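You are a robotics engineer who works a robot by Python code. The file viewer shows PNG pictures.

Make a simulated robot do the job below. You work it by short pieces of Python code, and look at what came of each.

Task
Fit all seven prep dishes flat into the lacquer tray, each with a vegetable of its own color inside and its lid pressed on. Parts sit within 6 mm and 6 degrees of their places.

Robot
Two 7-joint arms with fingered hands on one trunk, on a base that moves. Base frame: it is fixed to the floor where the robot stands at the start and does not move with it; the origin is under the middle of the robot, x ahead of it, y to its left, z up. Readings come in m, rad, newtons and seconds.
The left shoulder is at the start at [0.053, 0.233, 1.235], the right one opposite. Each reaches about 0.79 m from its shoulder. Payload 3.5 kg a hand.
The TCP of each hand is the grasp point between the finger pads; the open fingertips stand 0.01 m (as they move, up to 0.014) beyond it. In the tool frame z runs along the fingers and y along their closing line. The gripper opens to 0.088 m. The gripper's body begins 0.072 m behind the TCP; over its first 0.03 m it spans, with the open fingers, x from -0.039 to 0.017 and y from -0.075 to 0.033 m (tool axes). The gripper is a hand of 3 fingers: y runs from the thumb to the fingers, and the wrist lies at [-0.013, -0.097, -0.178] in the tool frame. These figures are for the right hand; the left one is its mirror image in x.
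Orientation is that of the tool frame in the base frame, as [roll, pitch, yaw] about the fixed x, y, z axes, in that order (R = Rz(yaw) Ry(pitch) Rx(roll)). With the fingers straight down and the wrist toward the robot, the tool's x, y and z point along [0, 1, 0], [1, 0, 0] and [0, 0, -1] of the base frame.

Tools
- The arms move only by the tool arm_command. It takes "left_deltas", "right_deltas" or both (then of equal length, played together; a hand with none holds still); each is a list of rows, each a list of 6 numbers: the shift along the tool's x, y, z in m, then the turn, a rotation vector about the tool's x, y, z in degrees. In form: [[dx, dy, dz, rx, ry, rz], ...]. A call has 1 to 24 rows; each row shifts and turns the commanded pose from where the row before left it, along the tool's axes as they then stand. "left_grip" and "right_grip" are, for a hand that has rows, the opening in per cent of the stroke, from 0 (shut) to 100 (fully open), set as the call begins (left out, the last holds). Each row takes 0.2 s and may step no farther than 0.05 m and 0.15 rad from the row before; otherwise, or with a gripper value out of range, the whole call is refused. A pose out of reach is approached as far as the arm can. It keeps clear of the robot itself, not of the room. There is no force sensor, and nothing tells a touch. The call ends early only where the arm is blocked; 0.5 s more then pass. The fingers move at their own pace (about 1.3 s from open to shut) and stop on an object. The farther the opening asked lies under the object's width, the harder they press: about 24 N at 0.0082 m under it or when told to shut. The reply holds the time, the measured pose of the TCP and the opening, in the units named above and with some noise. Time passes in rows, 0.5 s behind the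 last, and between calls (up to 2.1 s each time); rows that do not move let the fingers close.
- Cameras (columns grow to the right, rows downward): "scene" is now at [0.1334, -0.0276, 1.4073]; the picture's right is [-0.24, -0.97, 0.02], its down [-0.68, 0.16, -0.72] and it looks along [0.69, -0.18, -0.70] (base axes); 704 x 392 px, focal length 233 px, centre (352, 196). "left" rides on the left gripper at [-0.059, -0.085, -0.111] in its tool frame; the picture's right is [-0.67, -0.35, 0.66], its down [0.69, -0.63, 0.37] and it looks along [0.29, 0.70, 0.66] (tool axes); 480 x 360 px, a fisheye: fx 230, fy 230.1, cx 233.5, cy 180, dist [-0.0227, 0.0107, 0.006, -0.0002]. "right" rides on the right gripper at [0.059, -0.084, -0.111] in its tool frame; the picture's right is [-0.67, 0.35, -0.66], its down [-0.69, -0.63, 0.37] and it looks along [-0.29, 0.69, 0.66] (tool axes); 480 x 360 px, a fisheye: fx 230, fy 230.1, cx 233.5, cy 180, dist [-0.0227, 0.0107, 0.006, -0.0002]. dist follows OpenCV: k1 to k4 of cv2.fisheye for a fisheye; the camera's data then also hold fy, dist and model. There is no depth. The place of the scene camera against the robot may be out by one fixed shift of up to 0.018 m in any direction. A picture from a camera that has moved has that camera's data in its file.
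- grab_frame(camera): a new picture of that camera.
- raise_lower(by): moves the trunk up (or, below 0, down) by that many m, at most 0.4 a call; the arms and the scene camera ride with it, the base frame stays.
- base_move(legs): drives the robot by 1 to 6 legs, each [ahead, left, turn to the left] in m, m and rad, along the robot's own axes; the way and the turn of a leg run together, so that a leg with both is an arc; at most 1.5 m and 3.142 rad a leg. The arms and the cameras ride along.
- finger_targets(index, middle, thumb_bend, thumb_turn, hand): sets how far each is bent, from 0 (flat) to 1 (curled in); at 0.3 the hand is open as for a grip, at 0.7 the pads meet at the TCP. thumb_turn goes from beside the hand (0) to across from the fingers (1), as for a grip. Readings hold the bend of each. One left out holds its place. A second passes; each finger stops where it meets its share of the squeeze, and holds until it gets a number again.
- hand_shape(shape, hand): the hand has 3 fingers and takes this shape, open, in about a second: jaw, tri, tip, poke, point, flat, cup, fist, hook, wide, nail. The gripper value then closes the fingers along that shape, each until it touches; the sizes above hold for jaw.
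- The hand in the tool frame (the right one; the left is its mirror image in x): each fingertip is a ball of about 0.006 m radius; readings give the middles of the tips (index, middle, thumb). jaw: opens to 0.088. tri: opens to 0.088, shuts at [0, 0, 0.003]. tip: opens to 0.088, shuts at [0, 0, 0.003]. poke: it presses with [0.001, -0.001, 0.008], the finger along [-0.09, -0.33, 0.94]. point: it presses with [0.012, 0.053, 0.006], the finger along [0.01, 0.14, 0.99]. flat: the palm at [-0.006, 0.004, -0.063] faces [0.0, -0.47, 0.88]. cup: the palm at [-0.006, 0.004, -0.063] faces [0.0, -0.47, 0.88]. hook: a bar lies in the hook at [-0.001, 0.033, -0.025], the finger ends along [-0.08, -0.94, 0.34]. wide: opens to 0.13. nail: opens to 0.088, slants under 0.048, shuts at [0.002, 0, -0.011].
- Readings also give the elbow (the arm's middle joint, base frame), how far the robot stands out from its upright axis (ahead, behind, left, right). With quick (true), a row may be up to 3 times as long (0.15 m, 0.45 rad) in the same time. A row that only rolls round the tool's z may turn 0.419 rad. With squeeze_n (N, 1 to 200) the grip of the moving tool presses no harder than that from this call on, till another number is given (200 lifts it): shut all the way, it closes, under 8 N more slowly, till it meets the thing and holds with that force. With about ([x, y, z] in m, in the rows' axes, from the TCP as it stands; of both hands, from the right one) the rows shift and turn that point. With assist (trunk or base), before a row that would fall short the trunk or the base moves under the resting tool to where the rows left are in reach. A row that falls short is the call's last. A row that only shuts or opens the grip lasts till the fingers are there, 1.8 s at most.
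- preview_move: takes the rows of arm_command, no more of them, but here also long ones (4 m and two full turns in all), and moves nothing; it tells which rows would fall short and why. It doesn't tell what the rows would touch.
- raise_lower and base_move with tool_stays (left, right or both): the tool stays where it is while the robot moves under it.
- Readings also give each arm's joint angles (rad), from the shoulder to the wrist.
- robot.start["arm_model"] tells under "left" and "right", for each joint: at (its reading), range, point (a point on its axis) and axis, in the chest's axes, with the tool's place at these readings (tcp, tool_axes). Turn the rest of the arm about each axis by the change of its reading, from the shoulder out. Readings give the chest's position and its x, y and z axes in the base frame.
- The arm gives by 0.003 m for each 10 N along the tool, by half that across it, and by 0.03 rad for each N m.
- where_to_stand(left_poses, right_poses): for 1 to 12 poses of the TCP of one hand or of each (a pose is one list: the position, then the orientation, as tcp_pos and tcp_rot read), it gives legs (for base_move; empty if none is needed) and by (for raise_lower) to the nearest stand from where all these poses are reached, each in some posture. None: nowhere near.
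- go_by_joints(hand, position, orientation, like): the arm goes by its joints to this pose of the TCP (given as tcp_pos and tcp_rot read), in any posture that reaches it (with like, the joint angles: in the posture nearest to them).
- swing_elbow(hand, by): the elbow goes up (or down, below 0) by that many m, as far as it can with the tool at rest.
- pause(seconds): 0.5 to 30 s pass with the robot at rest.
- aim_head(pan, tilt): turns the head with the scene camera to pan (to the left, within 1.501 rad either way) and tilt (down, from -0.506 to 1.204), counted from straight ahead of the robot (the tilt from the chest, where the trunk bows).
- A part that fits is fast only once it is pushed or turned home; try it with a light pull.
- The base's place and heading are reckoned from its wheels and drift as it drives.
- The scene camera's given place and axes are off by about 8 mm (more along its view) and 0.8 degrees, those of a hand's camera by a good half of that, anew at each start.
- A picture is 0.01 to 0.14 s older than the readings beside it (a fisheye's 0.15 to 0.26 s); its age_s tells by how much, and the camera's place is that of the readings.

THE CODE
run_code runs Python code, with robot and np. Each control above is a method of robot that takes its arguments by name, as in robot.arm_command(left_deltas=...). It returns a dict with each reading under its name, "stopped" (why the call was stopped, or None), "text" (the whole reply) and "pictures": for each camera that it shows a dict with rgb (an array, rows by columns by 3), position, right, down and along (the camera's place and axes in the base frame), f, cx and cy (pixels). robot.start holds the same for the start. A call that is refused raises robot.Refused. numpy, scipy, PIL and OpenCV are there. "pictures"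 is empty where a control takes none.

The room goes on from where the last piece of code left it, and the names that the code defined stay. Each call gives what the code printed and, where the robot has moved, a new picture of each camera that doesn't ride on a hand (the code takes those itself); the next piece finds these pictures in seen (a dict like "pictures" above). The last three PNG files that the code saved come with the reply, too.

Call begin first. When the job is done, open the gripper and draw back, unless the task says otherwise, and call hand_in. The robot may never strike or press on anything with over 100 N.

Request:
begin()

```text
The code runs in /workdir/runs/start0.
time_s: 0.0
left_tcp_pos: [0.4668, -0.0046, 1.1766]
left_tcp_rot: [-3.139, 0.0, 1.572]
left_gripper_width: 0.0877
left_shape: jaw
left_bend: [0.3, 0.3, 0.3, 0.97]
left_fingertips: [[-0.0054, 0.05, 0.0025], [0.0091, 0.0499, 0.0029], [0.0009, -0.0492, 0.0009]]
left_joint angles: [1.859, 0.7, -1.216, 1.827, 1.895, -1.96, 2.155]
left_elbow: [0.3316, 0.2954, 1.3293]
right_tcp_pos: [0.3378, -0.4118, 1.0623]
right_tcp_rot: [3.142, -0.003, 1.573]
right_gripper_width: 0.0877
right_shape: jaw
right_bend: [0.3, 0.3, 0.3, 0.97]
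right_fingertips: [[0.0047, 0.0485, 0.0022], [-0.0091, 0.0499, 0.0034], [-0.0005, -0.0502, 0.0008]]
right_joint angles: [0.162, 2.562, -0.663, 2.372, 1.004, -0.075, 1.363]
right_elbow: [0.0454, -0.4199, 1.4556]
trunk travel left (down, up): [-0.29, 0.165]
robot x, y, heading: [0.0001, -0.0021, 0.001]
stands out: [0.532, 0.23, 0.344, 0.496]
chest position: [-0.0053, -0.0021, 1.2147]
chest axes: [[0.9971, 0.0001, -0.0756], [0.0, 1.0, 0.0012], [0.0756, -0.0012, 0.9971]]
head pan, tilt: [-0.244, 0.698]
at 0 s; pictures: scene
```

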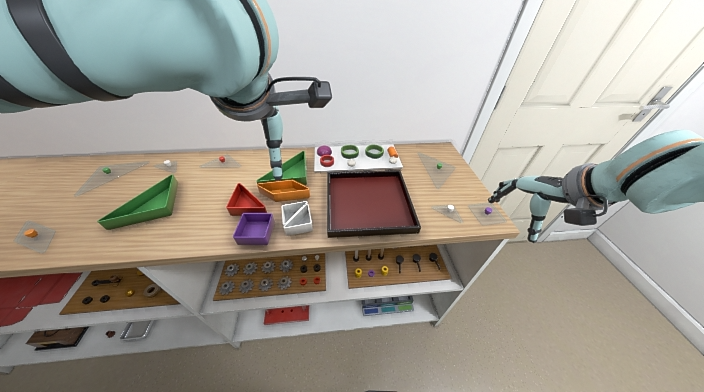

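```python
import cv2, json
from PIL import Image
print(robot.start.keys())
print(robot.start['text'])
print(robot.start['arm_model'])
p=robot.start['pictures']['scene']
print({k:v for k,v in p.items() if k!='rgb'})
im=Image.fromarray(p['rgb']).crop((200,120,540,270)).resize((1700,750),Image.LANCZOS); im.save('a.png')
im=Image.fromarray(p['rgb']).crop((0,120,340,270)).resize((1700,750),Image.LANCZOS); im.save('b.png')
print([m for m in dir(robot) if not m.startswith('_')])
```

```text
dict_keys(['stopped', 'text', 'time_s', 'left_tcp_pos', 'left_tcp_rot', 'left_gripper_width', 'left_shape', 'left_bend', 'left_fingertips', 'left_joint angles', 'left_elbow', 'right_tcp_pos', 'right_tcp_rot', 'right_gripper_width', 'right_shape', 'right_bend', 'right_fingertips', 'right_joint angles', 'right_elbow', 'trunk travel left (down, up)', 'robot x, y, heading', 'stands out', 'chest position', 'chest axes', 'head pan, tilt', 'pictures', 'arm_model'])
time_s: 0.0
left_tcp_pos: [0.4668, -0.0046, 1.1766]
left_tcp_rot: [-3.139, 0.0, 1.572]
left_gripper_width: 0.0877
left_shape: jaw
left_bend: [0.3, 0.3, 0.3, 0.97]
left_fingertips: [[-0.0054, 0.05, 0.0025], [0.0091, 0.0499, 0.0029], [0.0009, -0.0492, 0.0009]]
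left_joint angles: [1.859, 0.7, -1.216, 1.827, 1.895, -1.96, 2.155]
left_elbow: [0.3316, 0.2954, 1.3293]
right_tcp_pos: [0.3378, -0.4118, 1.0623]
right_tcp_rot: [3.142, -0.003, 1.573]
right_gripper_width: 0.0877
right_shape: jaw
right_bend: [0.3, 0.3, 0.3, 0.97]
right_fingertips: [[0.0047, 0.0485, 0.0022], [-0.0091, 0.0499, 0.0034], [-0.0005, -0.0502, 0.0008]]
right_joint angles: [0.162, 2.562, -0.663, 2.372, 1.004, -0.075, 1.363]
right_elbow: [0.0454, -0.4199, 1.4556]
trunk travel left (down, up): [-0.29, 0.165]
robot x, y, heading: [0.0001, -0.0021, 0.001]
stands out: [0.532, 0.23, 0.344, 0.496]
chest position: [-0.0053, -0.0021, 1.2147]
chest axes: [[0.9971, 0.0001, -0.0756], [0.0, 1.0, 0.0012], [0.0756, -0.0012, 0.9971]]
head pan, tilt: [-0.244, 0.698]
{'left': {'at': [1.8579, 0.6997, -1.21667, 1.82684, 1.8963, -1.9607, 2.15601], 'range': [[-1.15192, 2.96706], [-0.40143, 2.56563], [-2.56563, 2.56563], [0.03491, 2.51327], [-2.86234, 2.86234], [-2.86234, 2.86234], [-3.00197, 3.00197]], 'point': [[0.0375, 0.1744, 0.0009], [0.0565, 0.2343, 0.0252], [0.1363, 0.2609, 0.0583], [0.3296, 0.2956, 0.1401], [0.3579, 0.2056, 0.1574], [0.3617, 0.0116, 0.17], [0.3981, 0.0116, 0.1287]], 'axis': [[0.0005, -0.9557, -0.2944], [-0.2851, -0.2823, 0.916], [-0.8827, -0.2951, -0.3657], [0.3969, -0.0517, -0.9164], [-0.0197, 0.9977, -0.0648], [-0.8726, 0.4774, -0.1028], [-0.6611, 0.0007, 0.7503]], 'slides': [False, False, False, False, False, False, False], 'tcp': [0.4719, -0.0013, 0.0001], 'tool_axes': [[-0.0009, 1.0, -0.0017], [0.9971, 0.001, 0.0765], [0.0765, -0.0017, -0.9971]]}, 'right': {'at': [0.16301, 2.56214, -0.66305, 2.37155, 1.00391, -0.07453, 1.36293], 'range': [[-1.15192, 2.96706], [-0.40143, 2.56563], [-2.56563, 2.56563], [0.03491, 2.51327], [-2.86234, 2.86234], [-2.86234, 2.86234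], [-3.00197, 3.00197]], 'point': [[0.0374, -0.1716, 0.0013], [0.0407, -0.2389, 0.0016], [0.0312, -0.2885, 0.0765], [0.0337, -0.418, 0.2453], [0.1106, -0.4331, 0.1901], [0.241, -0.4209, 0.0464], [0.2774, -0.4209, 0.0052]], 'axis': [[-0.0007, -0.955, 0.2966], [-0.9864, -0.048, -0.157], [-0.1052, -0.5491, 0.8291], [0.5078, 0.6872, 0.5196], [0.6708, 0.063, -0.739], [0.9665, -0.1777, 0.1853], [0.6614, 0.0001, -0.7501]], 'slides': [False, False, False, False, False, False, False], 'tcp': [0.3513, -0.4082, -0.1234], 'tool_axes': [[-0.001, 1.0, -0.0007], [0.997, 0.001, 0.0768], [0.0768, -0.0006, -0.997]]}}
{'position': array([ 0.1334, -0.0276,  1.4073]), 'right': array([-0.2418, -0.9702,  0.0172]), 'down': array([-0.6793,  0.1566, -0.7169]), 'along': array([ 0.6928, -0.185 , -0.6969]), 'f': 232.9, 'cx': 352.0, 'cy': 196.0, 'age_s': 0.028}
['Refused', 'start']
at 0 s; pictures: a.png, b.png
```

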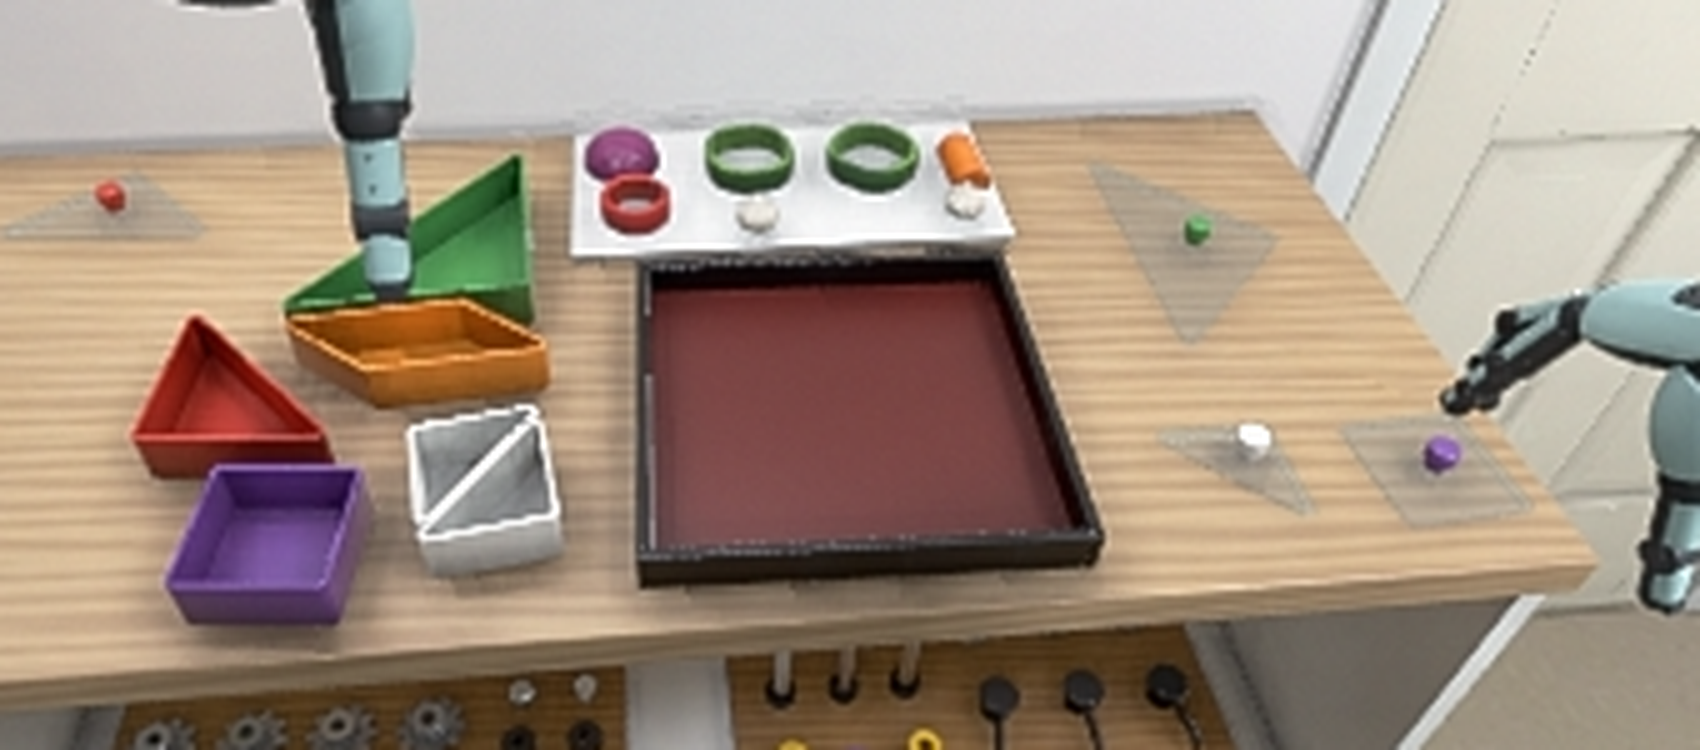

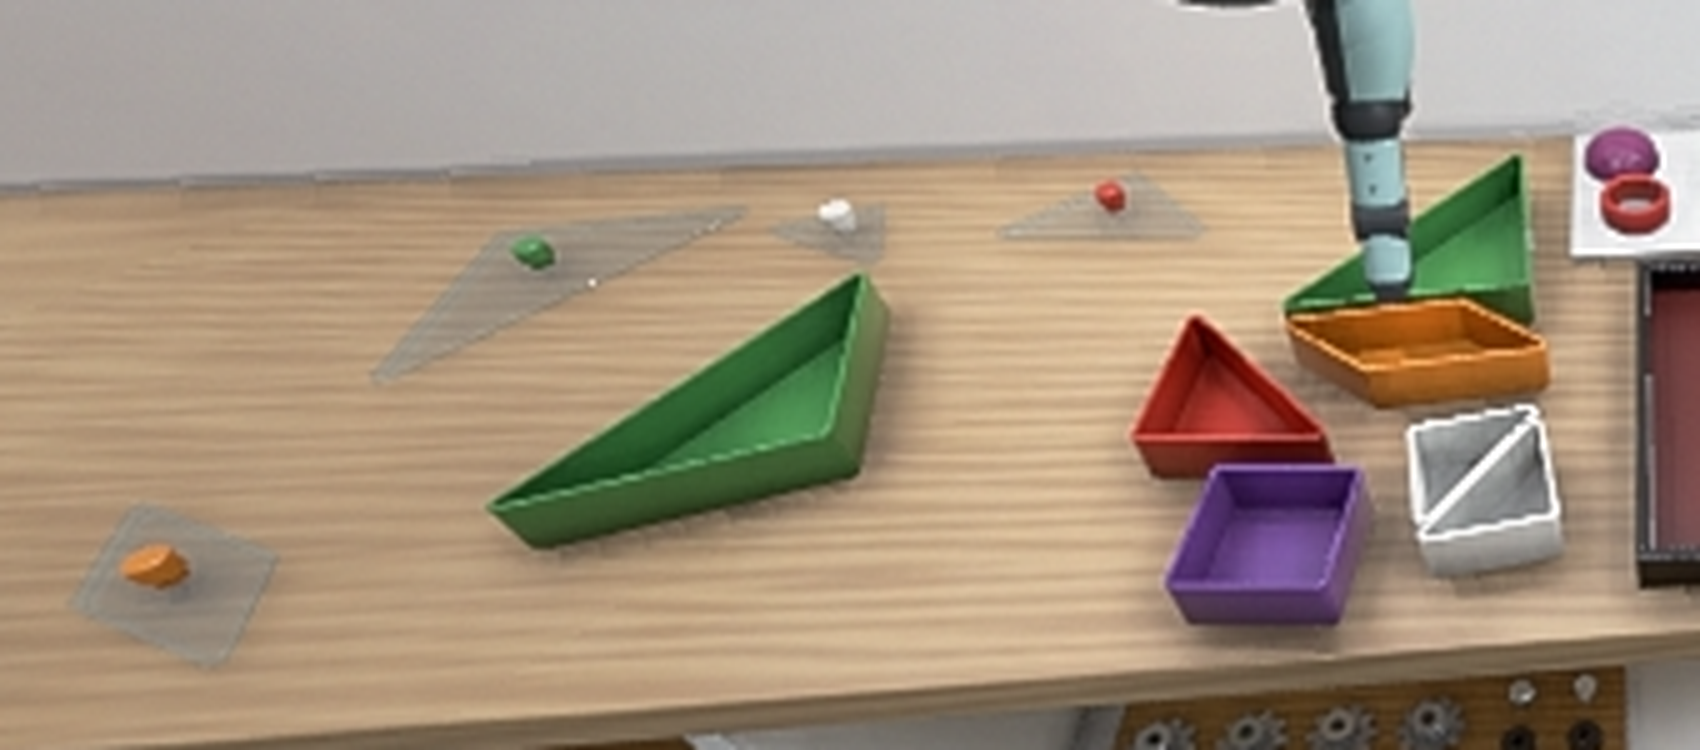

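```python
from scipy.spatial.transform import Rotation as Rot
np.set_printoptions(precision=4,suppress=True,linewidth=160)
S={'last':robot.start}
def grab(cam):
    r=robot.grab_frame(camera=cam)
    p=r['pictures'][cam]
    p['r']={k:v for k,v in r.items() if k not in('pictures','text')}
    p['cam']=cam
    return p
def save(p,name,scale=2,box=None):
    im=Image.fromarray(p['rgb'] if isinstance(p,dict) else p)
    if box: im=im.crop(box)
    im=im.resize((int(im.width*scale),int(im.height*scale)),Image.LANCZOS); im.save(name)
pl=grab('left'); pr=grab('right')
print({k:v for k,v in pl.items() if k!='rgb'})
save(pl,'a.png',2.5); save(pr,'b.png',2.5)
```

```text
{'position': array([ 0.382 , -0.0617,  1.2872]), 'right': array([-0.3487, -0.6704, -0.655 ]), 'down': array([-0.632 ,  0.6843, -0.3639]), 'along': array([ 0.6921,  0.2871, -0.6622]), 'f': 230.0, 'cx': 233.5, 'cy': 180.0, 'fy': 230.1, 'dist': array([-0.0227,  0.0107,  0.006 , -0.0002]), 'model': 'fisheye', 'age_s': 0.231, 'r': {'stopped': None, 'taken': ''}, 'cam': 'left'}
at 0 s; pictures: a.png, b.png
```

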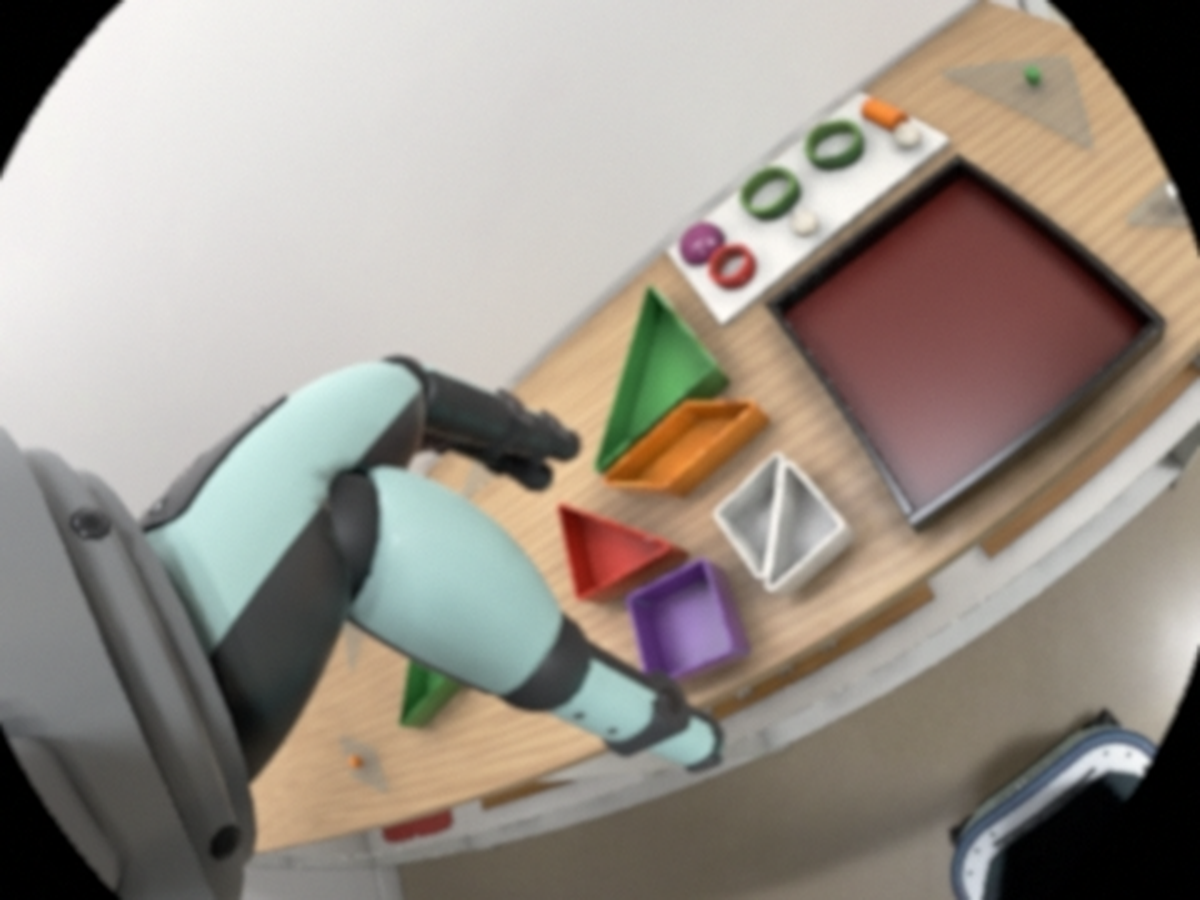

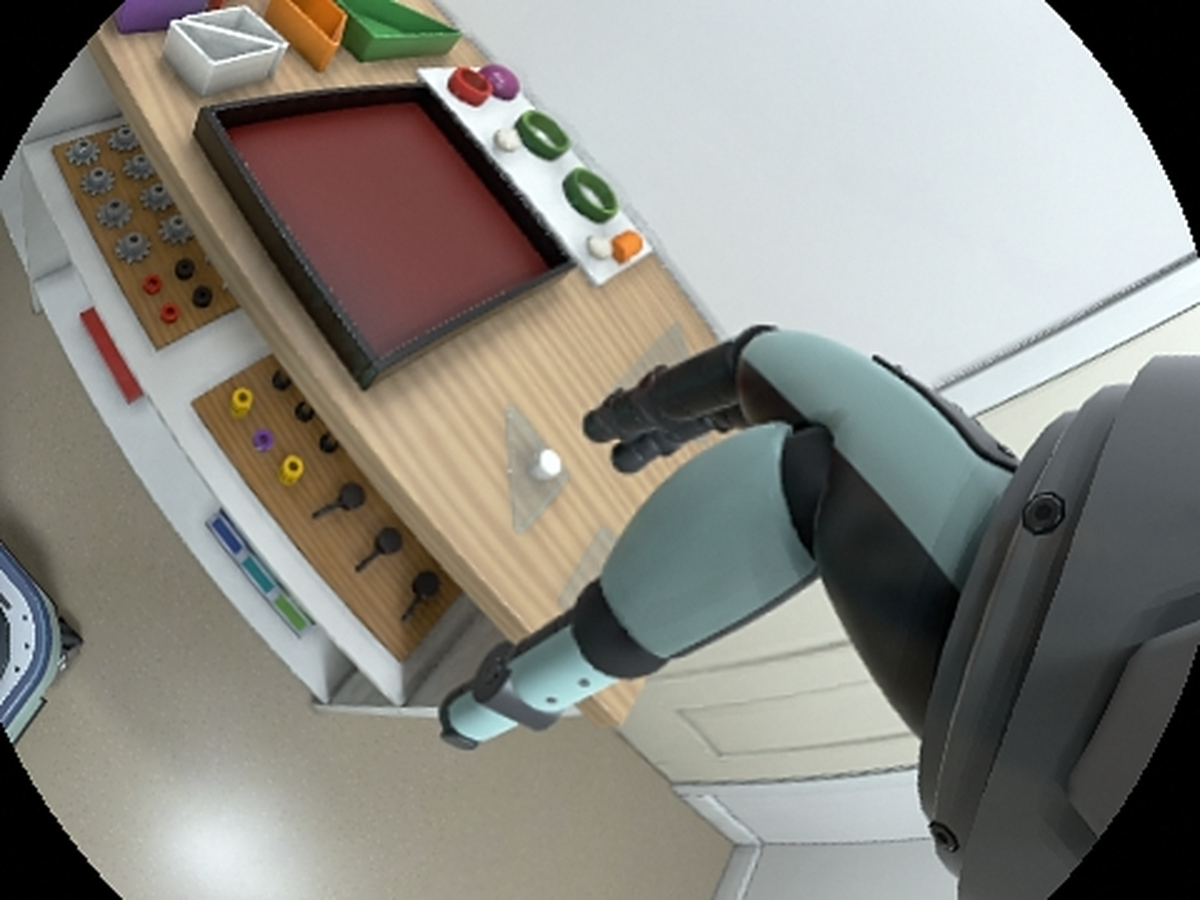

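```python
def camR(p): return np.array([p['right'],p['down'],p['along']],float).T
def rays(p,uv):
    uv=np.atleast_2d(np.array(uv,float))
    x=(uv[:,0]-p['cx'])/p['f']; y=(uv[:,1]-p['cy'])/p.get('fy',p['f'])
    if p.get('model')=='fisheye':
        k=p['dist']; td=np.hypot(x,y); t=td.copy()
        for _ in range(10):
            t2=t*t
            f=t*(1+k[0]*t2+k[1]*t2**2+k[2]*t2**3+k[3]*t2**4)-td
            df=1+3*k[0]*t2+5*k[1]*t2**2+7*k[2]*t2**3+9*k[3]*t2**4
            t-=f/df
        s=np.sin(t)/np.maximum(td,1e-9)
        d=np.stack([x*s,y*s,np.cos(t)],1)
    else:
        d=np.stack([x,y,np.ones_like(x)],1); d/=np.linalg.norm(d,axis=1)[:,None]
    return d@camR(p).T
def proj(p,X):
    X=np.atleast_2d(np.array(X,float)); c=(X-p['position'])@camR(p)
    if p.get('model')=='fisheye':
        k=p['dist']; r=np.hypot(c[:,0],c[:,1]); t=np.arctan2(r,c[:,2]); t2=t*t
        td=t*(1+k[0]*t2+k[1]*t2**2+k[2]*t2**3+k[3]*t2**4); s=td/np.maximum(r,1e-9)
        return np.stack([p['cx']+p['f']*c[:,0]*s,p['cy']+p['fy']*c[:,1]*s],1)
    z=np.maximum(c[:,2],1e-6)
    return np.stack([p['cx']+p['f']*c[:,0]/z,p['cy']+p['f']*c[:,1]/z],1)
def onplane(p,uv,z):
    d=rays(p,uv); t=(z-p['position'][2])/d[:,2]
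    return p['position']+d*t[:,None]
def tri(obs):
    A=np.zeros((3,3));b=np.zeros(3)
    for p,uv in obs:
        d=rays(p,uv)[0]; M=np.eye(3)-np.outer(d,d); A+=M; b+=M@p['position']
    X=np.linalg.solve(A,b)
    return X,[ (proj(p,X)[0]-np.array(uv)).round(1) for p,uv in obs]
ps=robot.start['pictures']['scene']
def z5(u,v): return (200+u/5-0.5,120+v/5-0.5)
def h(u,v): return (u/2.5-.5,v/2.5-.5)
pts={'NL':(z5(638,553),h(915,524),h(203,108)),'NR':(z5(1101,535),h(1164,325),h(375,372)),'FR':(z5(1003,257),h(957,157),h(577,264)),'FL':(z5(638,265),h(767,304),h(425,83)),
'bdNL':(z5(572,253),h(722,322),h(418,72)),'bdNR':(z5(1013,236),h(948,140),h(598,283)),'mush':(z5(757,215),h(803,222),h(507,140)),'wFR':(z5(538,407),h(778,454),h(245,6))}
for k,(a,b,c) in pts.items(): print(k,*tri([(ps,a),(pl,b),(pr,c)]), tri([(pl,b),(pr,c)])[0])
```

```text
NL [ 0.5195 -0.0742  0.8894] [array([4. , 3.1]), array([-5.3, -0.8]), array([ 0. , -2.6])] [ 0.5126 -0.0812  0.8902]
NR [ 0.4718 -0.3226  0.8915] [array([2.5, 3.1]), array([-2.3, -1.5]), array([ 0.9, -4. ])] [ 0.4677 -0.3258  0.8877]
FR [ 0.725  -0.3694  0.8882] [array([2. , 1.9]), array([-2.5, -0.9]), array([-0.2, -1.5])] [ 0.7186 -0.3715  0.8882]
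FL [ 0.7739 -0.1174  0.8847] [array([3.2, 2.4]), array([-4.3,  0.8]), array([ 0.9, -1.4])] [ 0.7603 -0.1245  0.8887]
bdNL [ 0.8309 -0.0756  0.8571] [array([3.1, 2.8]), array([-4.3,  0.4]), array([ 0.9, -1.2])] [ 0.8144 -0.0839  0.862 ]
bdNR [ 0.7665 -0.4002  0.8685] [array([2.4, 2.4]), array([-2.9, -0.5]), array([ 0.4, -2. ])] [ 0.7582 -0.4026  0.8685]
mush [ 0.8281 -0.2165  0.8746] [array([2.7, 2.1]), array([-3.5,  0.6]), array([ 0.8, -1.4])] [ 0.8154 -0.2211  0.8777]
wFR [ 0.5887 -0.0296  0.9464] [array([2.5, 2.7]), array([-1.4,  7.9]), array([ 8.2, -3.4])] [ 0.5827 -0.0346  0.9465]
at 0 s; pictures: none, as the robot has not moved
```

```python
import time, os
print(os.cpu_count())
for k,(uv,z) in {'lid_or':((31,233),.875),'lid_gL':((106,170),.875),'lid_wL':((167,162),.875),'lid_red':((222,159),.875),'lid_gR':((439,165.5),.875),'lid_wR':((450,208),.875),'lid_pu':((488,210.5),.875),
 'gL1':((98,221.5),.9),'gL2':((172,174.5),.9),'gL3':((165,207),.9),'edgeR':((519,233),.86),'edgeL':((0,269),.86),'backR':((451,142),.86),'backL':((0,159),.86),
 'g1':((257,180),.9),'g2':((303,151),.9),'g3':((305,177),.9),'o1':((257,183),.9),'o2':((292,180),.9),'o3':((309,188.5),.9),'o4':((274,193.5),.9),
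 'p1':((242,213),.9),'p2':((272,213),.9),'p3':((265,237),.9),'p4':((233,236),.9),'NL':(z5(638,553),.889),'NR':(z5(1101,535),.889)}.items():
    print(k,onplane(ps,uv,z)[0])
R0=np.array([[0,1,0],[1,0,0],[0,0,-1.]]).T
def Rz(a): return Rot.from_euler('z',a,degrees=True).as_matrix()
def Rd(psi,tilt=0,side=0):
    # tool down, y along heading psi; tilt>0 : fingers lean toward +y(tool) ; side: about tool y
    return Rz(psi)@R0@Rot.from_euler('x',-tilt,degrees=True).as_matrix()@Rot.from_euler('y',side,degrees=True).as_matrix()
def upd(r):
    if 'left_tcp_pos' in r: S['last']=r
    if r.get('stopped'): print('STOPPED:',r['stopped'])
    return r
def pose(hand,r=None):
    r=r or S['last']
    return np.array(r[hand+'_tcp_pos']),Rot.from_euler('xyz',r[hand+'_tcp_rot']).as_matrix()
def psi_of(R): return np.degrees(np.arctan2(R[1,1],R[0,1]))
def mkrows(p0,Ra,p1,Rb,step=0.04,astep=0.13):
    rv=Rot.from_matrix(Ra.T@Rb).as_rotvec()
    n=int(max(1,np.ceil(np.linalg.norm(p1-p0)/step-1e-9),np.ceil(np.linalg.norm(rv)/astep-1e-9)))
    rows=[];R=Ra.copy();dR=Rot.from_rotvec(rv/n).as_matrix()
    for i in range(n):
        rows.append([float(v) for v in list(R.T@(p1-p0)/n)+list(np.degrees(rv/n))]); R=R@dR
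    return rows
def preview(hand,p1,Rb):
    p0,Ra=pose(hand); rows=mkrows(p0,Ra,np.array(p1,float),Rb,0.1,0.3)
    r=robot.preview_move(**{hand+'_deltas':rows}); return r
print(preview('right',[0.55,-0.3,1.08],Rd(0))['text'])
print(preview('left',[0.5,0.35,1.12],Rd(0))['text'])
```

```text
2
lid_or [0.7191 0.7232 0.875 ]
lid_gL [0.9918 0.6617 0.875 ]
lid_wL [0.9979 0.4668 0.875 ]
lid_red [0.9739 0.2703 0.875 ]
lid_gR [ 0.7503 -0.5343  0.875 ]
lid_wR [ 0.5408 -0.4563  0.875 ]
lid_pu [ 0.504  -0.5674  0.875 ]
gL1 [0.6969 0.5411 0.9   ]
gL2 [0.8757 0.4059 0.9   ]
gL3 [0.7158 0.3821 0.9   ]
edgeR [ 0.4155 -0.6142  0.86  ]
edgeL [0.6216 0.7408 0.86  ]
backR [ 0.9151 -0.6903  0.86  ]
backL [1.1814 1.1016 0.86  ]
g1 [0.7828 0.1274 0.9   ]
g2 [ 0.9232 -0.0377  0.9   ]
g3 [ 0.7633 -0.0292  0.9   ]
o1 [0.7671 0.1268 0.9   ]
o2 [0.7571 0.0146 0.9   ]
o3 [ 0.7024 -0.0358  0.9   ]
o4 [0.7036 0.0733 0.9   ]
p1 [0.6407 0.1631 0.9   ]
p2 [0.6213 0.0797 0.9   ]
p3 [0.5392 0.0978 0.9   ]
p4 [0.5617 0.179  0.9   ]
NL [ 0.5327 -0.0652  0.889 ]
NR [ 0.4853 -0.3221  0.889 ]
every row is in reach
right fingertips at the last pose, as now bent (base frame): [[0.598, -0.293, 1.079], [0.599, -0.307, 1.078], [0.499, -0.298, 1.08]]
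every row is in reach
left fingertips at the last pose, as now bent (base frame): [[0.549, 0.347, 1.119], [0.55, 0.361, 1.118], [0.45, 0.352, 1.12]]
at 0 s; pictures: scene
```

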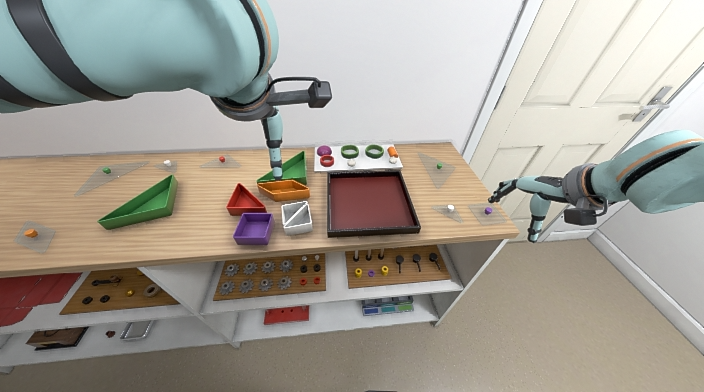

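```python
print(tri([(pl,h(1108,713)),(pr,h(80,640))]))
for z in (0.05,0.15,0.25):
    print(z,onplane(pl,[h(1108,713),h(955,830),h(1040,760)],z),onplane(pr,[h(80,640),h(10,545),h(55,600)],z))
print(onplane(ps,[(380,391)],0.2))
def rpy(R): return [float(v) for v in Rot.from_matrix(R).as_euler('xyz')]
def P6(p,R): return [float(v) for v in p]+rpy(R)
r=robot.where_to_stand(right_poses=[P6([0.85,-0.38,0.88],Rd(-10)),P6([0.88,-0.13,0.88],Rd(-10)),P6([0.55,-0.2,0.88],Rd(-10))])
print(r['text'])
```

```text
(array([ 0.208 , -0.186 ,  0.0904]), [array([-0.2, -1. ]), array([-0.9,  0.5])])
0.05 [[ 0.1975 -0.1884  0.05  ]
 [ 0.2013  0.1786  0.05  ]
 [ 0.2159 -0.032   0.05  ]] [[ 0.211  -0.1818  0.05  ]
 [ 0.2339  0.03    0.05  ]
 [ 0.2294 -0.1012  0.05  ]]
0.15 [[ 0.2124 -0.1782  0.15  ]
 [ 0.2159  0.1592  0.15  ]
 [ 0.2294 -0.0344  0.15  ]] [[ 0.2148 -0.1969  0.15  ]
 [ 0.2356 -0.004   0.15  ]
 [ 0.2316 -0.1235  0.15  ]]
0.25 [[ 0.2273 -0.1679  0.25  ]
 [ 0.2305  0.1398  0.25  ]
 [ 0.2428 -0.0368  0.25  ]] [[ 0.2186 -0.212   0.25  ]
 [ 0.2374 -0.038   0.25  ]
 [ 0.2337 -0.1458  0.25  ]]
[[ 0.2219 -0.1866  0.2   ]]
legs: [[0.225, 0.075, 0.0], [0.0, 0.0, 1.047]]
by: -0.1
at 0 s; pictures: scene
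```

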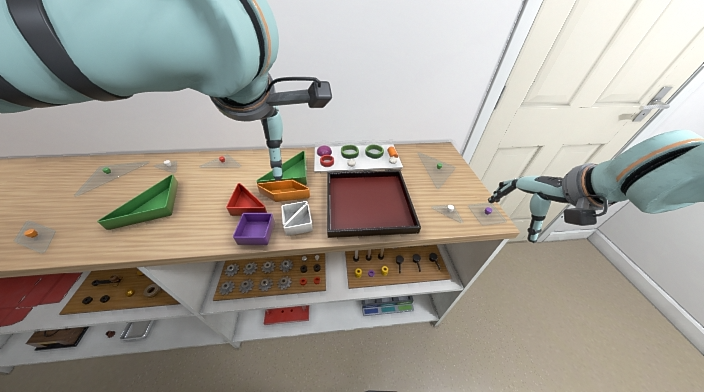

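```python
def cmd(**kw):
    r=robot.arm_command(**kw); return upd(r)
def goto(hand,p1,Rb=None,step=0.04,astep=0.13,grip=None,verbose=True,**kw):
    p0,Ra=pose(hand); p1=np.array(p1,float); Rb=Ra if Rb is None else Rb
    rows=mkrows(p0,Ra,p1,Rb,step,astep)
    for i in range(0,len(rows),24):
        a={hand+'_deltas':rows[i:i+24]}
        if grip is not None and i==0: a[hand+'_grip']=grip
        r=cmd(**a,**kw)
        if r.get('stopped'): break
    p,R=pose(hand)
    if verbose: print(hand,'at',p,'err mm',((p-p1)*1000).round(1),'deg',np.degrees(Rot.from_matrix(R@Rb.T).as_rotvec()).round(2),'psi %.1f'%psi_of(R),'w',r[hand+'_gripper_width'])
    return r
r=goto('left',[0.42,0.28,1.12],Rd(0))
print(r['text'])
r=upd(robot.base_move(legs=[[0,0,-0.175],[0.13,0,0]])); print(r['text'])
```

```text
left at [0.4201 0.2826 1.1214] err mm [0.1 2.6 1.4] deg [-0.17 -0.26  0.01] psi 0.0 w 0.0877
time_s: 2.7
left_tcp_pos: [0.4201, 0.2826, 1.1214]
left_tcp_rot: [3.137, 0.003, 1.571]
left_gripper_width: 0.0877
left_shape: jaw
left_bend: [0.3, 0.3, 0.3, 0.97]
left_fingertips: [[-0.0054, 0.05, 0.0025], [0.0091, 0.0499, 0.0029], [0.0009, -0.0492, 0.0009]]
left_joint angles: [1.285, 1.686, -0.962, 2.327, 1.716, -1.433, 1.499]
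left_elbow: [0.1358, 0.5165, 1.2963]
right_tcp_pos: [0.3376, -0.4091, 1.0626]
right_tcp_rot: [-3.14, -0.003, 1.573]
right_gripper_width: 0.0878
right_shape: jaw
right_bend: [0.3, 0.3, 0.3, 0.97]
right_fingertips: [[0.0047, 0.0485, 0.0022], [-0.0091, 0.0499, 0.0034], [-0.0005, -0.0502, 0.0008]]
right_joint angles: [0.154, 2.581, -0.658, 2.368, 1.007, -0.052, 1.36]
right_elbow: [0.0495, -0.4148, 1.4589]
left joints allow a turn about the tool's z of: [1.745, -1.047]
trunk travel left (down, up): [-0.29, 0.165]
robot x, y, heading: [0.0001, -0.0021, 0.001]
stands out: [0.484, 0.23, 0.588, 0.492]
chest position: [-0.0063, -0.0001, 1.2113]
chest axes: [[0.9971, 0.0001, -0.0764], [-0.0001, 1.0, -0.0002], [0.0764, 0.0002, 0.9971]]
head pan, tilt: [-0.244, 0.698]
time_s: 5.3
left_tcp_pos: [0.5896, 0.1846, 1.1204]
left_tcp_rot: [3.14, 0.001, 1.402]
left_gripper_width: 0.0877
left_shape: jaw
left_bend: [0.3, 0.3, 0.3, 0.97]
left_fingertips: [[-0.0054, 0.05, 0.0025], [0.0091, 0.0499, 0.0029], [0.0009, -0.0492, 0.0009]]
left_joint angles: [1.285, 1.689, -0.96, 2.33, 1.717, -1.433, 1.501]
left_elbow: [0.3516, 0.463, 1.2951]
right_tcp_pos: [0.3912, -0.4816, 1.0631]
right_tcp_rot: [-3.14, -0.002, 1.404]
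right_gripper_width: 0.0878
right_shape: jaw
right_bend: [0.3, 0.3, 0.3, 0.97]
right_fingertips: [[0.0047, 0.0485, 0.0022], [-0.0091, 0.0499, 0.0034], [-0.0005, -0.0502, 0.0008]]
right_joint angles: [0.161, 2.58, -0.665, 2.372, 1.005, -0.054, 1.36]
right_elbow: [0.1037, -0.442, 1.4547]
trunk travel left (down, up): [-0.287, 0.167]
robot x, y, heading: [0.1261, -0.0219, -0.167]
stands out: [0.486, 0.254, 0.587, 0.492]
chest position: [0.123, -0.0205, 1.212]
chest axes: [[0.9827, -0.1678, -0.0782], [0.1683, 0.9857, 0.0], [0.0771, -0.0131, 0.9969]]
head pan, tilt: [-0.244, 0.698]
at 5 s; pictures: scene
```

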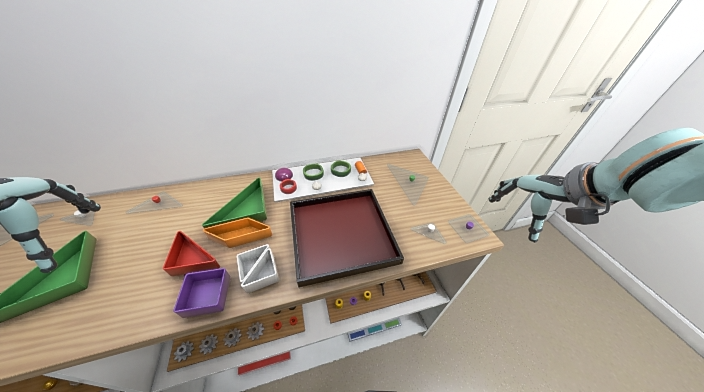

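```python
PICS=[]
def settle(t=0.5): return upd(robot.pause(seconds=t))
def snap(cam,tag='',wait=0.5):
    if wait: settle(wait)
    p=grab(cam); p['tag']=tag; p['state']={k:v for k,v in S['last'].items() if k not in('pictures','text')}
    p['id']=len(PICS); p['epoch']=S.get('epoch',0)
    if cam!='scene': p['tcp']=pose(cam)
    PICS.append(p); return p
def sheet(ps_,name,cols=3,scale=1.3):
    ims=[cv2.resize(p['rgb'] if isinstance(p,dict) else p,None,fx=scale,fy=scale,interpolation=cv2.INTER_CUBIC) for p in ps_]
    H=max(i.shape[0] for i in ims);W=max(i.shape[1] for i in ims);rows=-(-len(ims)//cols)
    out=np.zeros((H*rows,W*cols,3),np.uint8)
    for i,im in enumerate(ims):
        if isinstance(ps_[i],dict): cv2.putText(im,str(ps_[i].get('id','')),(5,22),0,0.8,(255,255,0),2)
        out[i//cols*H:i//cols*H+im.shape[0],i%cols*W:i%cols*W+im.shape[1]]=im
    Image.fromarray(out).save(name)
upd(robot.aim_head(pan=0,tilt=0.85))
L=[]
for p,R in [([0.56,-0.38,1.08],Rd(-10)),([0.66,-0.32,1.08],Rd(-10,-20)),([0.60,-0.25,1.02],Rd(20,-15)),([0.68,-0.2,1.05],Rd(55,-10)),([0.66,-0.1,1.08],Rd(20,-25)),([0.62,-0.3,1.02],Rd(-35,-10))]:
    t=preview('right',p,R)['text']
    if 'every row' not in t: print(p,t); continue
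    goto('right',p,R); L.append(snap('right','cal'))
    q=L[-1]; tp,tR=q['tcp']; print(tR.T@(q['position']-tp),tR.T@q['along'], S['last']['right_joint angles'])
sheet(L,'a.png')
```

```text
right at [ 0.5597 -0.3781  1.0831] err mm [-0.3  1.9  3.1] deg [ 0.    0.02 -0.13] psi -10.1 w 0.0878
[ 0.0611 -0.0833 -0.1113] [-0.2881  0.6941  0.6598] [-0.682, 2.508, 0.623, 1.962, 1.632, -0.684, 1.354]
[0.66, -0.32, 1.08] right hand would fall short: row 1, 2 (row 1: joint 1, 2 at its end (1 is at the shoulder); short by 0.011 m and 0.035 rad; another posture of the arm reaches the last pose; with assist the robot looks for a place from which the rows are in reach)
right fingertips at the last pose, as now bent (base frame): [[0.705, -0.323, 1.062], [0.703, -0.337, 1.061], [0.613, -0.312, 1.096]]
[0.6, -0.25, 1.02] right hand would fall short: row 2 (row 2: joint 1, 2 at its end (1 is at the shoulder); short by 0.077 m and 0.297 rad; another posture of the arm reaches the last pose; with assist the robot looks for a place from which the rows are in reach)
right fingertips at the last pose, as now bent (base frame): [[0.642, -0.229, 1.006], [0.647, -0.242, 1.005], [0.554, -0.267, 1.032]]
[0.68, -0.2, 1.05] right hand would fall short: row 2, 3, 4 (row 2: joint 1, 2 at its end (1 is at the shoulder); short by 0.034 m and 0.175 rad; another posture of the arm reaches the last pose; with assist the robot looks for a place from which the rows are in reach)
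right fingertips at the last pose, as now bent (base frame): [[0.703, -0.158, 1.04], [0.715, -0.165, 1.039], [0.651, -0.24, 1.058]]
[0.66, -0.1, 1.08] right hand would fall short: row 1, 2, 3 (row 1: joint 1, 2 at its end (1 is at the shoulder); short by 0.026 m and 0.052 rad; another posture of the arm reaches the last pose; with assist the robot looks for a place from which the rows are in reach)
right fingertips at the last pose, as now bent (base frame): [[0.698, -0.08, 1.058], [0.704, -0.093, 1.057], [0.616, -0.115, 1.101]]
[0.62, -0.3, 1.02] right hand would fall short: row 1, 2 (row 1: joint 1, 2 at its end (1 is at the shoulder); short by 0.008 m and 0.035 rad; another posture of the arm reaches the last pose; with assist the robot looks for a place from which the rows are in reach)
right fingertips at the last pose, as now bent (base frame): [[0.662, -0.323, 1.01], [0.654, -0.335, 1.009], [0.579, -0.272, 1.028]]
at 9 s; pictures: scene, a.png
```

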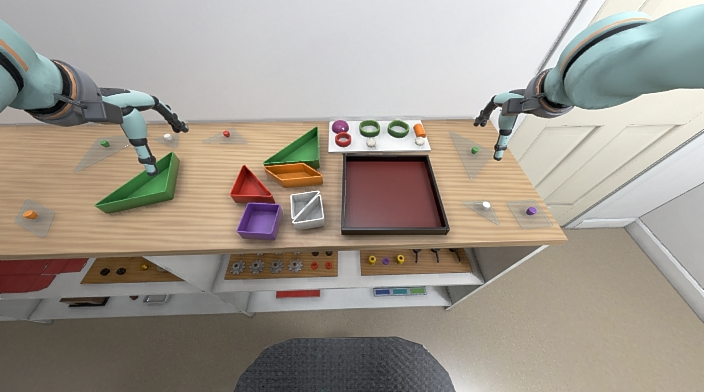

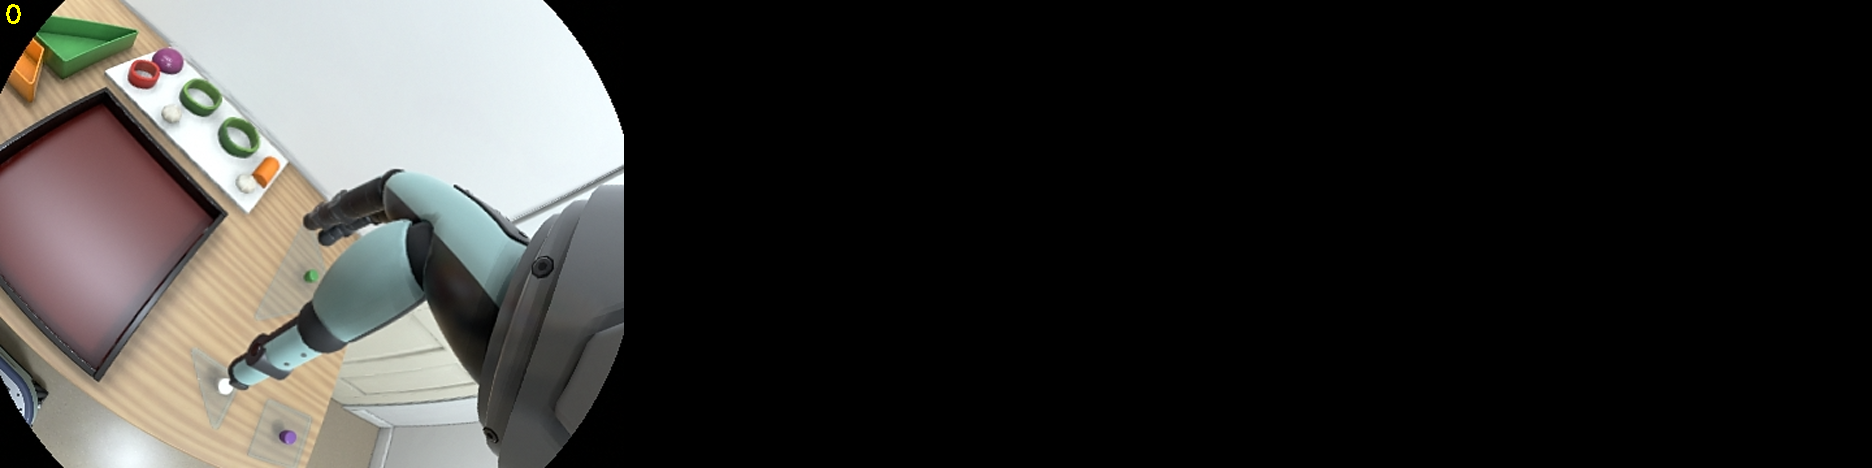

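```python
from scipy.optimize import least_squares
AM=robot.start['arm_model']
ARM={}
for hd in('left','right'):
    m=AM[hd]; ax=np.array(m['axis']); ax/=np.linalg.norm(ax,axis=1)[:,None]
    U,_,Vt=np.linalg.svd(np.array(m['tool_axes']).T)
    ARM[hd]=dict(at=np.array(m['at']),lo=np.array(m['range'])[:,0],hi=np.array(m['range'])[:,1],pt=np.array(m['point']),ax=ax,tcp=np.array(m['tcp']),R=U@Vt)
def rodr(a,t):
    K=np.array([[0,-a[2],a[1]],[a[2],0,-a[0]],[-a[1],a[0],0]]); return np.eye(3)+np.sin(t)*K+(1-np.cos(t))*K@K
def chest(r=None):
    r=r or S['last']; U,_,Vt=np.linalg.svd(np.array(r['chest axes']).T); return np.array(r['chest position']),U@Vt
def fk(hd,q,ch=None):
    A=ARM[hd]; t,R=ch if ch is not None else chest(); t=t.copy(); pts=[];axs=[]
    for i in range(7):
        pts.append(R@A['pt'][i]+t); axs.append(R@A['ax'][i])
        Ri=rodr(A['ax'][i],q[i]-A['at'][i]); t=t+R@(A['pt'][i]-Ri@A['pt'][i]); R=R@Ri
    return R@A['tcp']+t,R@A['R'],np.array(pts),np.array(axs)
def ik(hd,p,R,q0,ch=None,it=60,wn=0.3):
    A=ARM[hd]; q=np.clip(np.array(q0,float),A['lo']+.02,A['hi']-.02); ch=ch if ch is not None else chest()
    for k in range(it):
        pp,RR,pts,axs=fk(hd,q,ch)
        e=np.r_[p-pp,0.3*Rot.from_matrix(R@RR.T).as_rotvec()]
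        J=np.r_[np.cross(axs,pp-pts).T,0.3*axs.T]
        Jp=J.T@np.linalg.inv(J@J.T+1e-4*np.eye(6))
        g=0.05*(1/(q-A['lo']+.05)**2-1/(A['hi']-q+.05)**2); g=np.clip(g,-.5,.5)
        dq=Jp@e+(wn if k<it-8 else 0)*(np.eye(7)-Jp@J)@g
        dq*=min(1,0.4/max(1e-9,abs(dq).max())); q=np.clip(q+dq,A['lo']+.01,A['hi']-.01)
    pp,RR,pts,axs=fk(hd,q,ch)
    err=np.linalg.norm(p-pp)+0.3*np.linalg.norm(Rot.from_matrix(R@RR.T).as_rotvec())
    return q,err,min((q-A['lo']).min(),(A['hi']-q).min()),pts[3]
for hd in ('left','right'):
    a=fk(hd,S['last'][hd+'_joint angles']); print(hd,a[0]-pose(hd)[0],np.degrees(Rot.from_matrix(a[1]@pose(hd)[1].T).as_rotvec()),a[2][3],S['last'][hd+'_elbow'])
rng=np.random.default_rng(0)
def iks(hd,p,R,n=20,ch=None):
    A=ARM[hd]; out=[]
    for i in range(n):
        q,e,m,el=ik(hd,np.array(p,float),R,rng.uniform(A['lo'],A['hi']),ch)
        if e<2e-3 and not any(abs(q-o[0]).max()<.4 for o in out): out.append((q,m,el))
    return sorted(out,key=lambda o:-o[1])
for psi in (-100,-55,-10,35,80,125,170):
    print('psi',psi)
    for q,m,el in iks('right',[0.62,-0.225,0.92],Rd(psi),14)[:4]: print('   ',q.round(2),round(m,2),el.round(2))
```

```text
left [-0.0023  0.0026  0.    ] [-0.1398 -0.1454  0.031 ] [0.3492 0.4669 1.2951] [0.3504, 0.4648, 1.2993]
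right [-0.0012  0.0029  0.002 ] [-0.1959 -0.1163 -0.0371] [ 0.2274 -0.4635  1.4016] [0.225, -0.4674, 1.4006]
psi -100
    [ 1.73  0.37 -1.95  1.19 -2.11  1.91 -1.07] 0.61 [ 0.44 -0.29  1.24]
psi -55
    [ 1.83  0.53 -2.06  1.61 -2.31  1.46 -1.19] 0.5 [ 0.43 -0.33  1.28]
    [ 0.68  0.   -0.34  1.59  0.54 -2.46  2.07] 0.4 [ 0.32 -0.26  0.98]
    [ 1.6   0.62 -1.75  1.62  1.6  -1.77  2.81] 0.19 [ 0.42 -0.37  1.23]
psi -10
    [ 0.65  0.37 -0.49  1.8   0.83 -1.92  1.33] 0.72 [ 0.3  -0.37  0.99]
    [ 0.97  0.73 -0.99  1.81  1.04 -1.66  1.69] 0.7 [ 0.34 -0.44  1.09]
    [ 1.44  0.86 -1.62  1.82  1.1  -1.28  1.95] 0.69 [ 0.38 -0.44  1.21]
    [ 0.52 -0.12 -0.07  1.79  2.32  1.92  2.7 ] 0.28 [ 0.28 -0.23  0.95]
psi 35
    [ 0.67  0.5  -0.41  1.69  1.28 -1.59  0.36] 0.83 [ 0.3  -0.4   1.01]
    [ 1.56  0.95 -1.83  1.71  1.36 -0.48  0.68] 0.74 [ 0.37 -0.46  1.25]
    [ 1.7   0.91 -2.02  1.7  -2.01  0.33 -2.54] 0.46 [ 0.38 -0.44  1.27]
    [ 1.85  0.82 -2.25  1.7   1.04 -0.16  1.08] 0.31 [ 0.39 -0.41  1.31]
psi 80
    [ 1.15  0.8  -1.11  1.33 -1.61  1.24  1.78] 1.18 [ 0.36 -0.45  1.14]
    [ 0.94  0.64 -0.68  1.32  1.99 -1.58 -0.51] 0.87 [ 0.35 -0.42  1.08]
    [ 0.81  0.37 -0.25  1.31  1.8  -1.99 -0.4 ] 0.77 [ 0.34 -0.37  1.02]
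    [ 1.55  0.84 -1.82  1.33 -0.84  0.85  1.61] 0.75 [ 0.39 -0.43  1.23]
psi 125
    [ 1.32  0.53 -1.22  0.81 -1.72  1.92  0.64] 0.77 [ 0.41 -0.37  1.15]
    [ 1.54  0.54 -1.8   0.81 -1.08  1.68  0.59] 0.76 [ 0.43 -0.36  1.2 ]
    [ 1.17  0.41 -0.7   0.8   2.37 -2.24 -1.03] 0.5 [ 0.4  -0.35  1.11]
    [ 1.65 -0.18  2.11  0.81  0.89  2.36 -0.42] 0.22 [ 0.43 -0.19  1.18]
psi 170
at 9 s; pictures: none, as the robot has not moved
```

```python
goto('right',[0.56,-0.38,1.12],Rd(-10))
p=np.array([0.56,-0.33,1.12]);R=Rd(10)
q,e,m,el=ik('right',p,R,[1.3,1.0,-1.3,1.9,1.3,-1.2,1.3]); print(q,e,m,el)
q0=np.array(S['last']['right_joint angles'])
for s in np.linspace(0,1,7): a=fk('right',q0+(q-q0)*s); print(a[0],a[2][3])
r=upd(robot.go_by_joints(hand='right',position=list(map(float,p)),orientation=rpy(R),like=list(map(float,q)))); print(r['text'])
```

```text
right at [ 0.561  -0.379   1.1202] err mm [1.  1.  0.2] deg [-0.04  0.1  -0.02] psi -10.0 w 0.0878
[ 1.3058  1.4302 -0.9644  2.0647  1.7563 -1.3409  1.0586] 3.1906475745406555e-16 0.4485561844811219 [ 0.2457 -0.5403  1.2671]
[ 0.5585 -0.3757  1.1203] [ 0.2125 -0.4733  1.3996]
[ 0.5347 -0.4574  1.1635] [ 0.1531 -0.4968  1.3957]
[ 0.5104 -0.5025  1.1721] [ 0.1144 -0.5215  1.3651]
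[ 0.505  -0.5065  1.1553] [ 0.107  -0.5435  1.3214]
[ 0.5205 -0.4709  1.1329] [ 0.1326 -0.5574  1.2813]
[ 0.544  -0.4059  1.12  ] [ 0.1837 -0.5576  1.2601]
[ 0.56 -0.33  1.12] [ 0.2457 -0.5403  1.2671]
time_s: 13.6
left_tcp_pos: [0.5886, 0.1855, 1.1216]
left_tcp_rot: [3.138, 0.001, 1.402]
left_gripper_width: 0.0877
left_shape: jaw
left_bend: [0.3, 0.3, 0.3, 0.97]
left_fingertips: [[-0.0054, 0.05, 0.0025], [0.0091, 0.0499, 0.0029], [0.0009, -0.0492, 0.0009]]
left_joint angles: [1.251, 1.679, -0.944, 2.33, 1.7, -1.431, 1.504]
left_elbow: [0.3482, 0.4671, 1.2975]
right_tcp_pos: [0.5599, -0.3303, 1.1205]
right_tcp_rot: [-3.14, -0.001, 1.743]
right_gripper_width: 0.0878
right_shape: jaw
right_bend: [0.3, 0.3, 0.3, 0.97]
right_fingertips: [[0.0047, 0.0485, 0.0022], [-0.0091, 0.0499, 0.0034], [-0.0005, -0.0502, 0.0008]]
right_joint angles: [1.279, 1.419, -0.939, 2.072, 1.747, -1.358, 1.075]
right_elbow: [0.2454, -0.542, 1.2686]
trunk travel left (down, up): [-0.287, 0.167]
robot x, y, heading: [0.1258, -0.0218, -0.167]
stands out: [0.545, 0.254, 0.588, 0.559]
chest position: [0.121, -0.0201, 1.216]
chest axes: [[0.9831, -0.1678, -0.0732], [0.1683, 0.9857, -0.0001], [0.0722, -0.0122, 0.9973]]
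head pan, tilt: [0.0, 0.85]
at 14 s; pictures: scene
```

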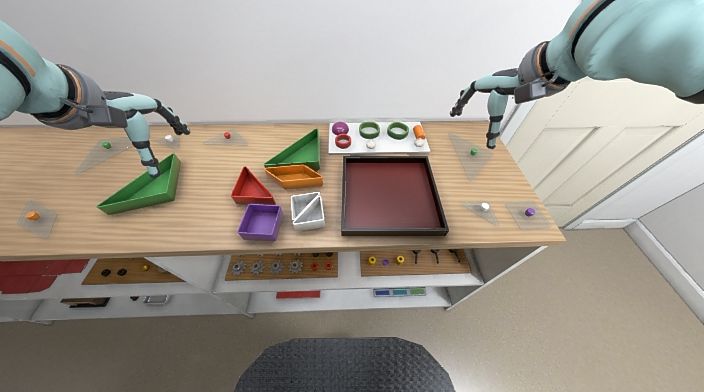

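```python
def safe_goto(hand,p,R,**kw):
    t=preview(hand,p,R)['text']
    if 'every row' not in t: print('SKIP',p,t); return None
    return goto(hand,p,R,**kw)
L=[]
for p,R in [([0.64,-0.36,1.08],Rd(-10,-20)),([0.60,-0.33,1.02],Rd(-35,-10)),([0.58,-0.28,1.02],Rd(20,-15)),([0.68,-0.24,1.05],Rd(55,-10)),([0.70,-0.2,1.08],Rd(90,-10)),([0.66,-0.1,1.08],Rd(20,-25)),([0.66,-0.08,1.03],Rd(-10,-15)),([0.62,-0.03,1.02],Rd(30,-10)),([0.70,-0.06,1.02],Rd(60,-10))]:
    if safe_goto('right',p,R) is None: continue
    L.append(snap('right','cal'))
    q=L[-1]; tp,tR=q['tcp']; print('   ',tR.T@(q['position']-tp),tR.T@q['along'], S['last']['right_joint angles'])
sheet(L,'a.png')
```

```text
right at [ 0.642  -0.3605  1.0784] err mm [ 2.  -0.5 -1.6] deg [ 0.13 -0.28  0.27] psi -9.7 w 0.0878
    [ 0.0613 -0.0851 -0.1108] [-0.2854  0.6942  0.6607] [1.461, 1.056, -1.152, 1.429, 1.962, -1.703, 1.213]
right at [ 0.5977 -0.3296  1.0208] err mm [-2.3  0.4  0.8] deg [-0.12  0.02  0.  ] psi -35.0 w 0.0878
    [ 0.0598 -0.085  -0.109 ] [-0.2861  0.6956  0.659 ] [1.424, 1.122, -1.316, 1.852, 1.653, -1.695, 2.047]
right at [ 0.581  -0.2793  1.0196] err mm [ 1.   0.7 -0.4] deg [-0.36  0.16 -0.34] psi 19.6 w 0.0878
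    [ 0.0602 -0.0847 -0.1108] [-0.2836  0.696   0.6596] [1.312, 1.093, -1.148, 1.834, 1.775, -1.447, 0.951]
right at [ 0.679  -0.2401  1.0506] err mm [-1.  -0.1  0.6] deg [ 0.28 -0.19  0.19] psi 55.2 w 0.0878
    [ 0.06   -0.0827 -0.1113] [-0.2853  0.6957  0.6592] [1.384, 0.754, -0.993, 1.229, 2.054, -1.525, 0.019]
right at [ 0.7011 -0.1986  1.0792] err mm [ 1.1  1.4 -0.8] deg [-0.12 -0.17  0.26] psi 90.2 w 0.0878
    [ 0.0584 -0.0833 -0.1114] [-0.2842  0.6941  0.6616] [1.555, 0.449, -0.906, 0.681, 2.339, -1.941, -0.571]
right at [ 0.6588 -0.1008  1.0811] err mm [-1.2 -0.8  1.1] deg [-0.39  0.24  0.01] psi 19.9 w 0.0878
    [ 0.0608 -0.0848 -0.1114] [-0.2851  0.6949  0.6602] [1.745, 0.442, -1.332, 1.086, 2.128, -1.696, 1.002]
right at [ 0.6614 -0.0795  1.0295] err mm [ 1.4  0.5 -0.5] deg [ 0.23  0.   -0.19] psi -10.1 w 0.0878
    [ 0.0606 -0.0846 -0.1101] [-0.2845  0.6956  0.6597] [1.752, 0.449, -1.513, 1.307, 1.833, -1.497, 1.717]
right at [ 0.6196 -0.0291  1.0204] err mm [-0.4  0.9  0.4] deg [ 0.04 -0.3  -0.19] psi 29.8 w 0.0878
    [ 0.0587 -0.0875 -0.1099] [-0.2852  0.6944  0.6607] [1.653, 0.48, -1.407, 1.52, 1.656, -1.276, 1.134]
right at [ 0.6998 -0.061   1.0186] err mm [-0.2 -1.  -1.4] deg [-0.26  0.48  0.35] psi 60.4 w 0.0878
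    [ 0.0601 -0.0831 -0.1119] [-0.2838  0.6942  0.6615] [1.56, 0.298, -1.166, 0.876, 1.998, -1.372, 0.005]
at 35 s; pictures: scene, a.png
```

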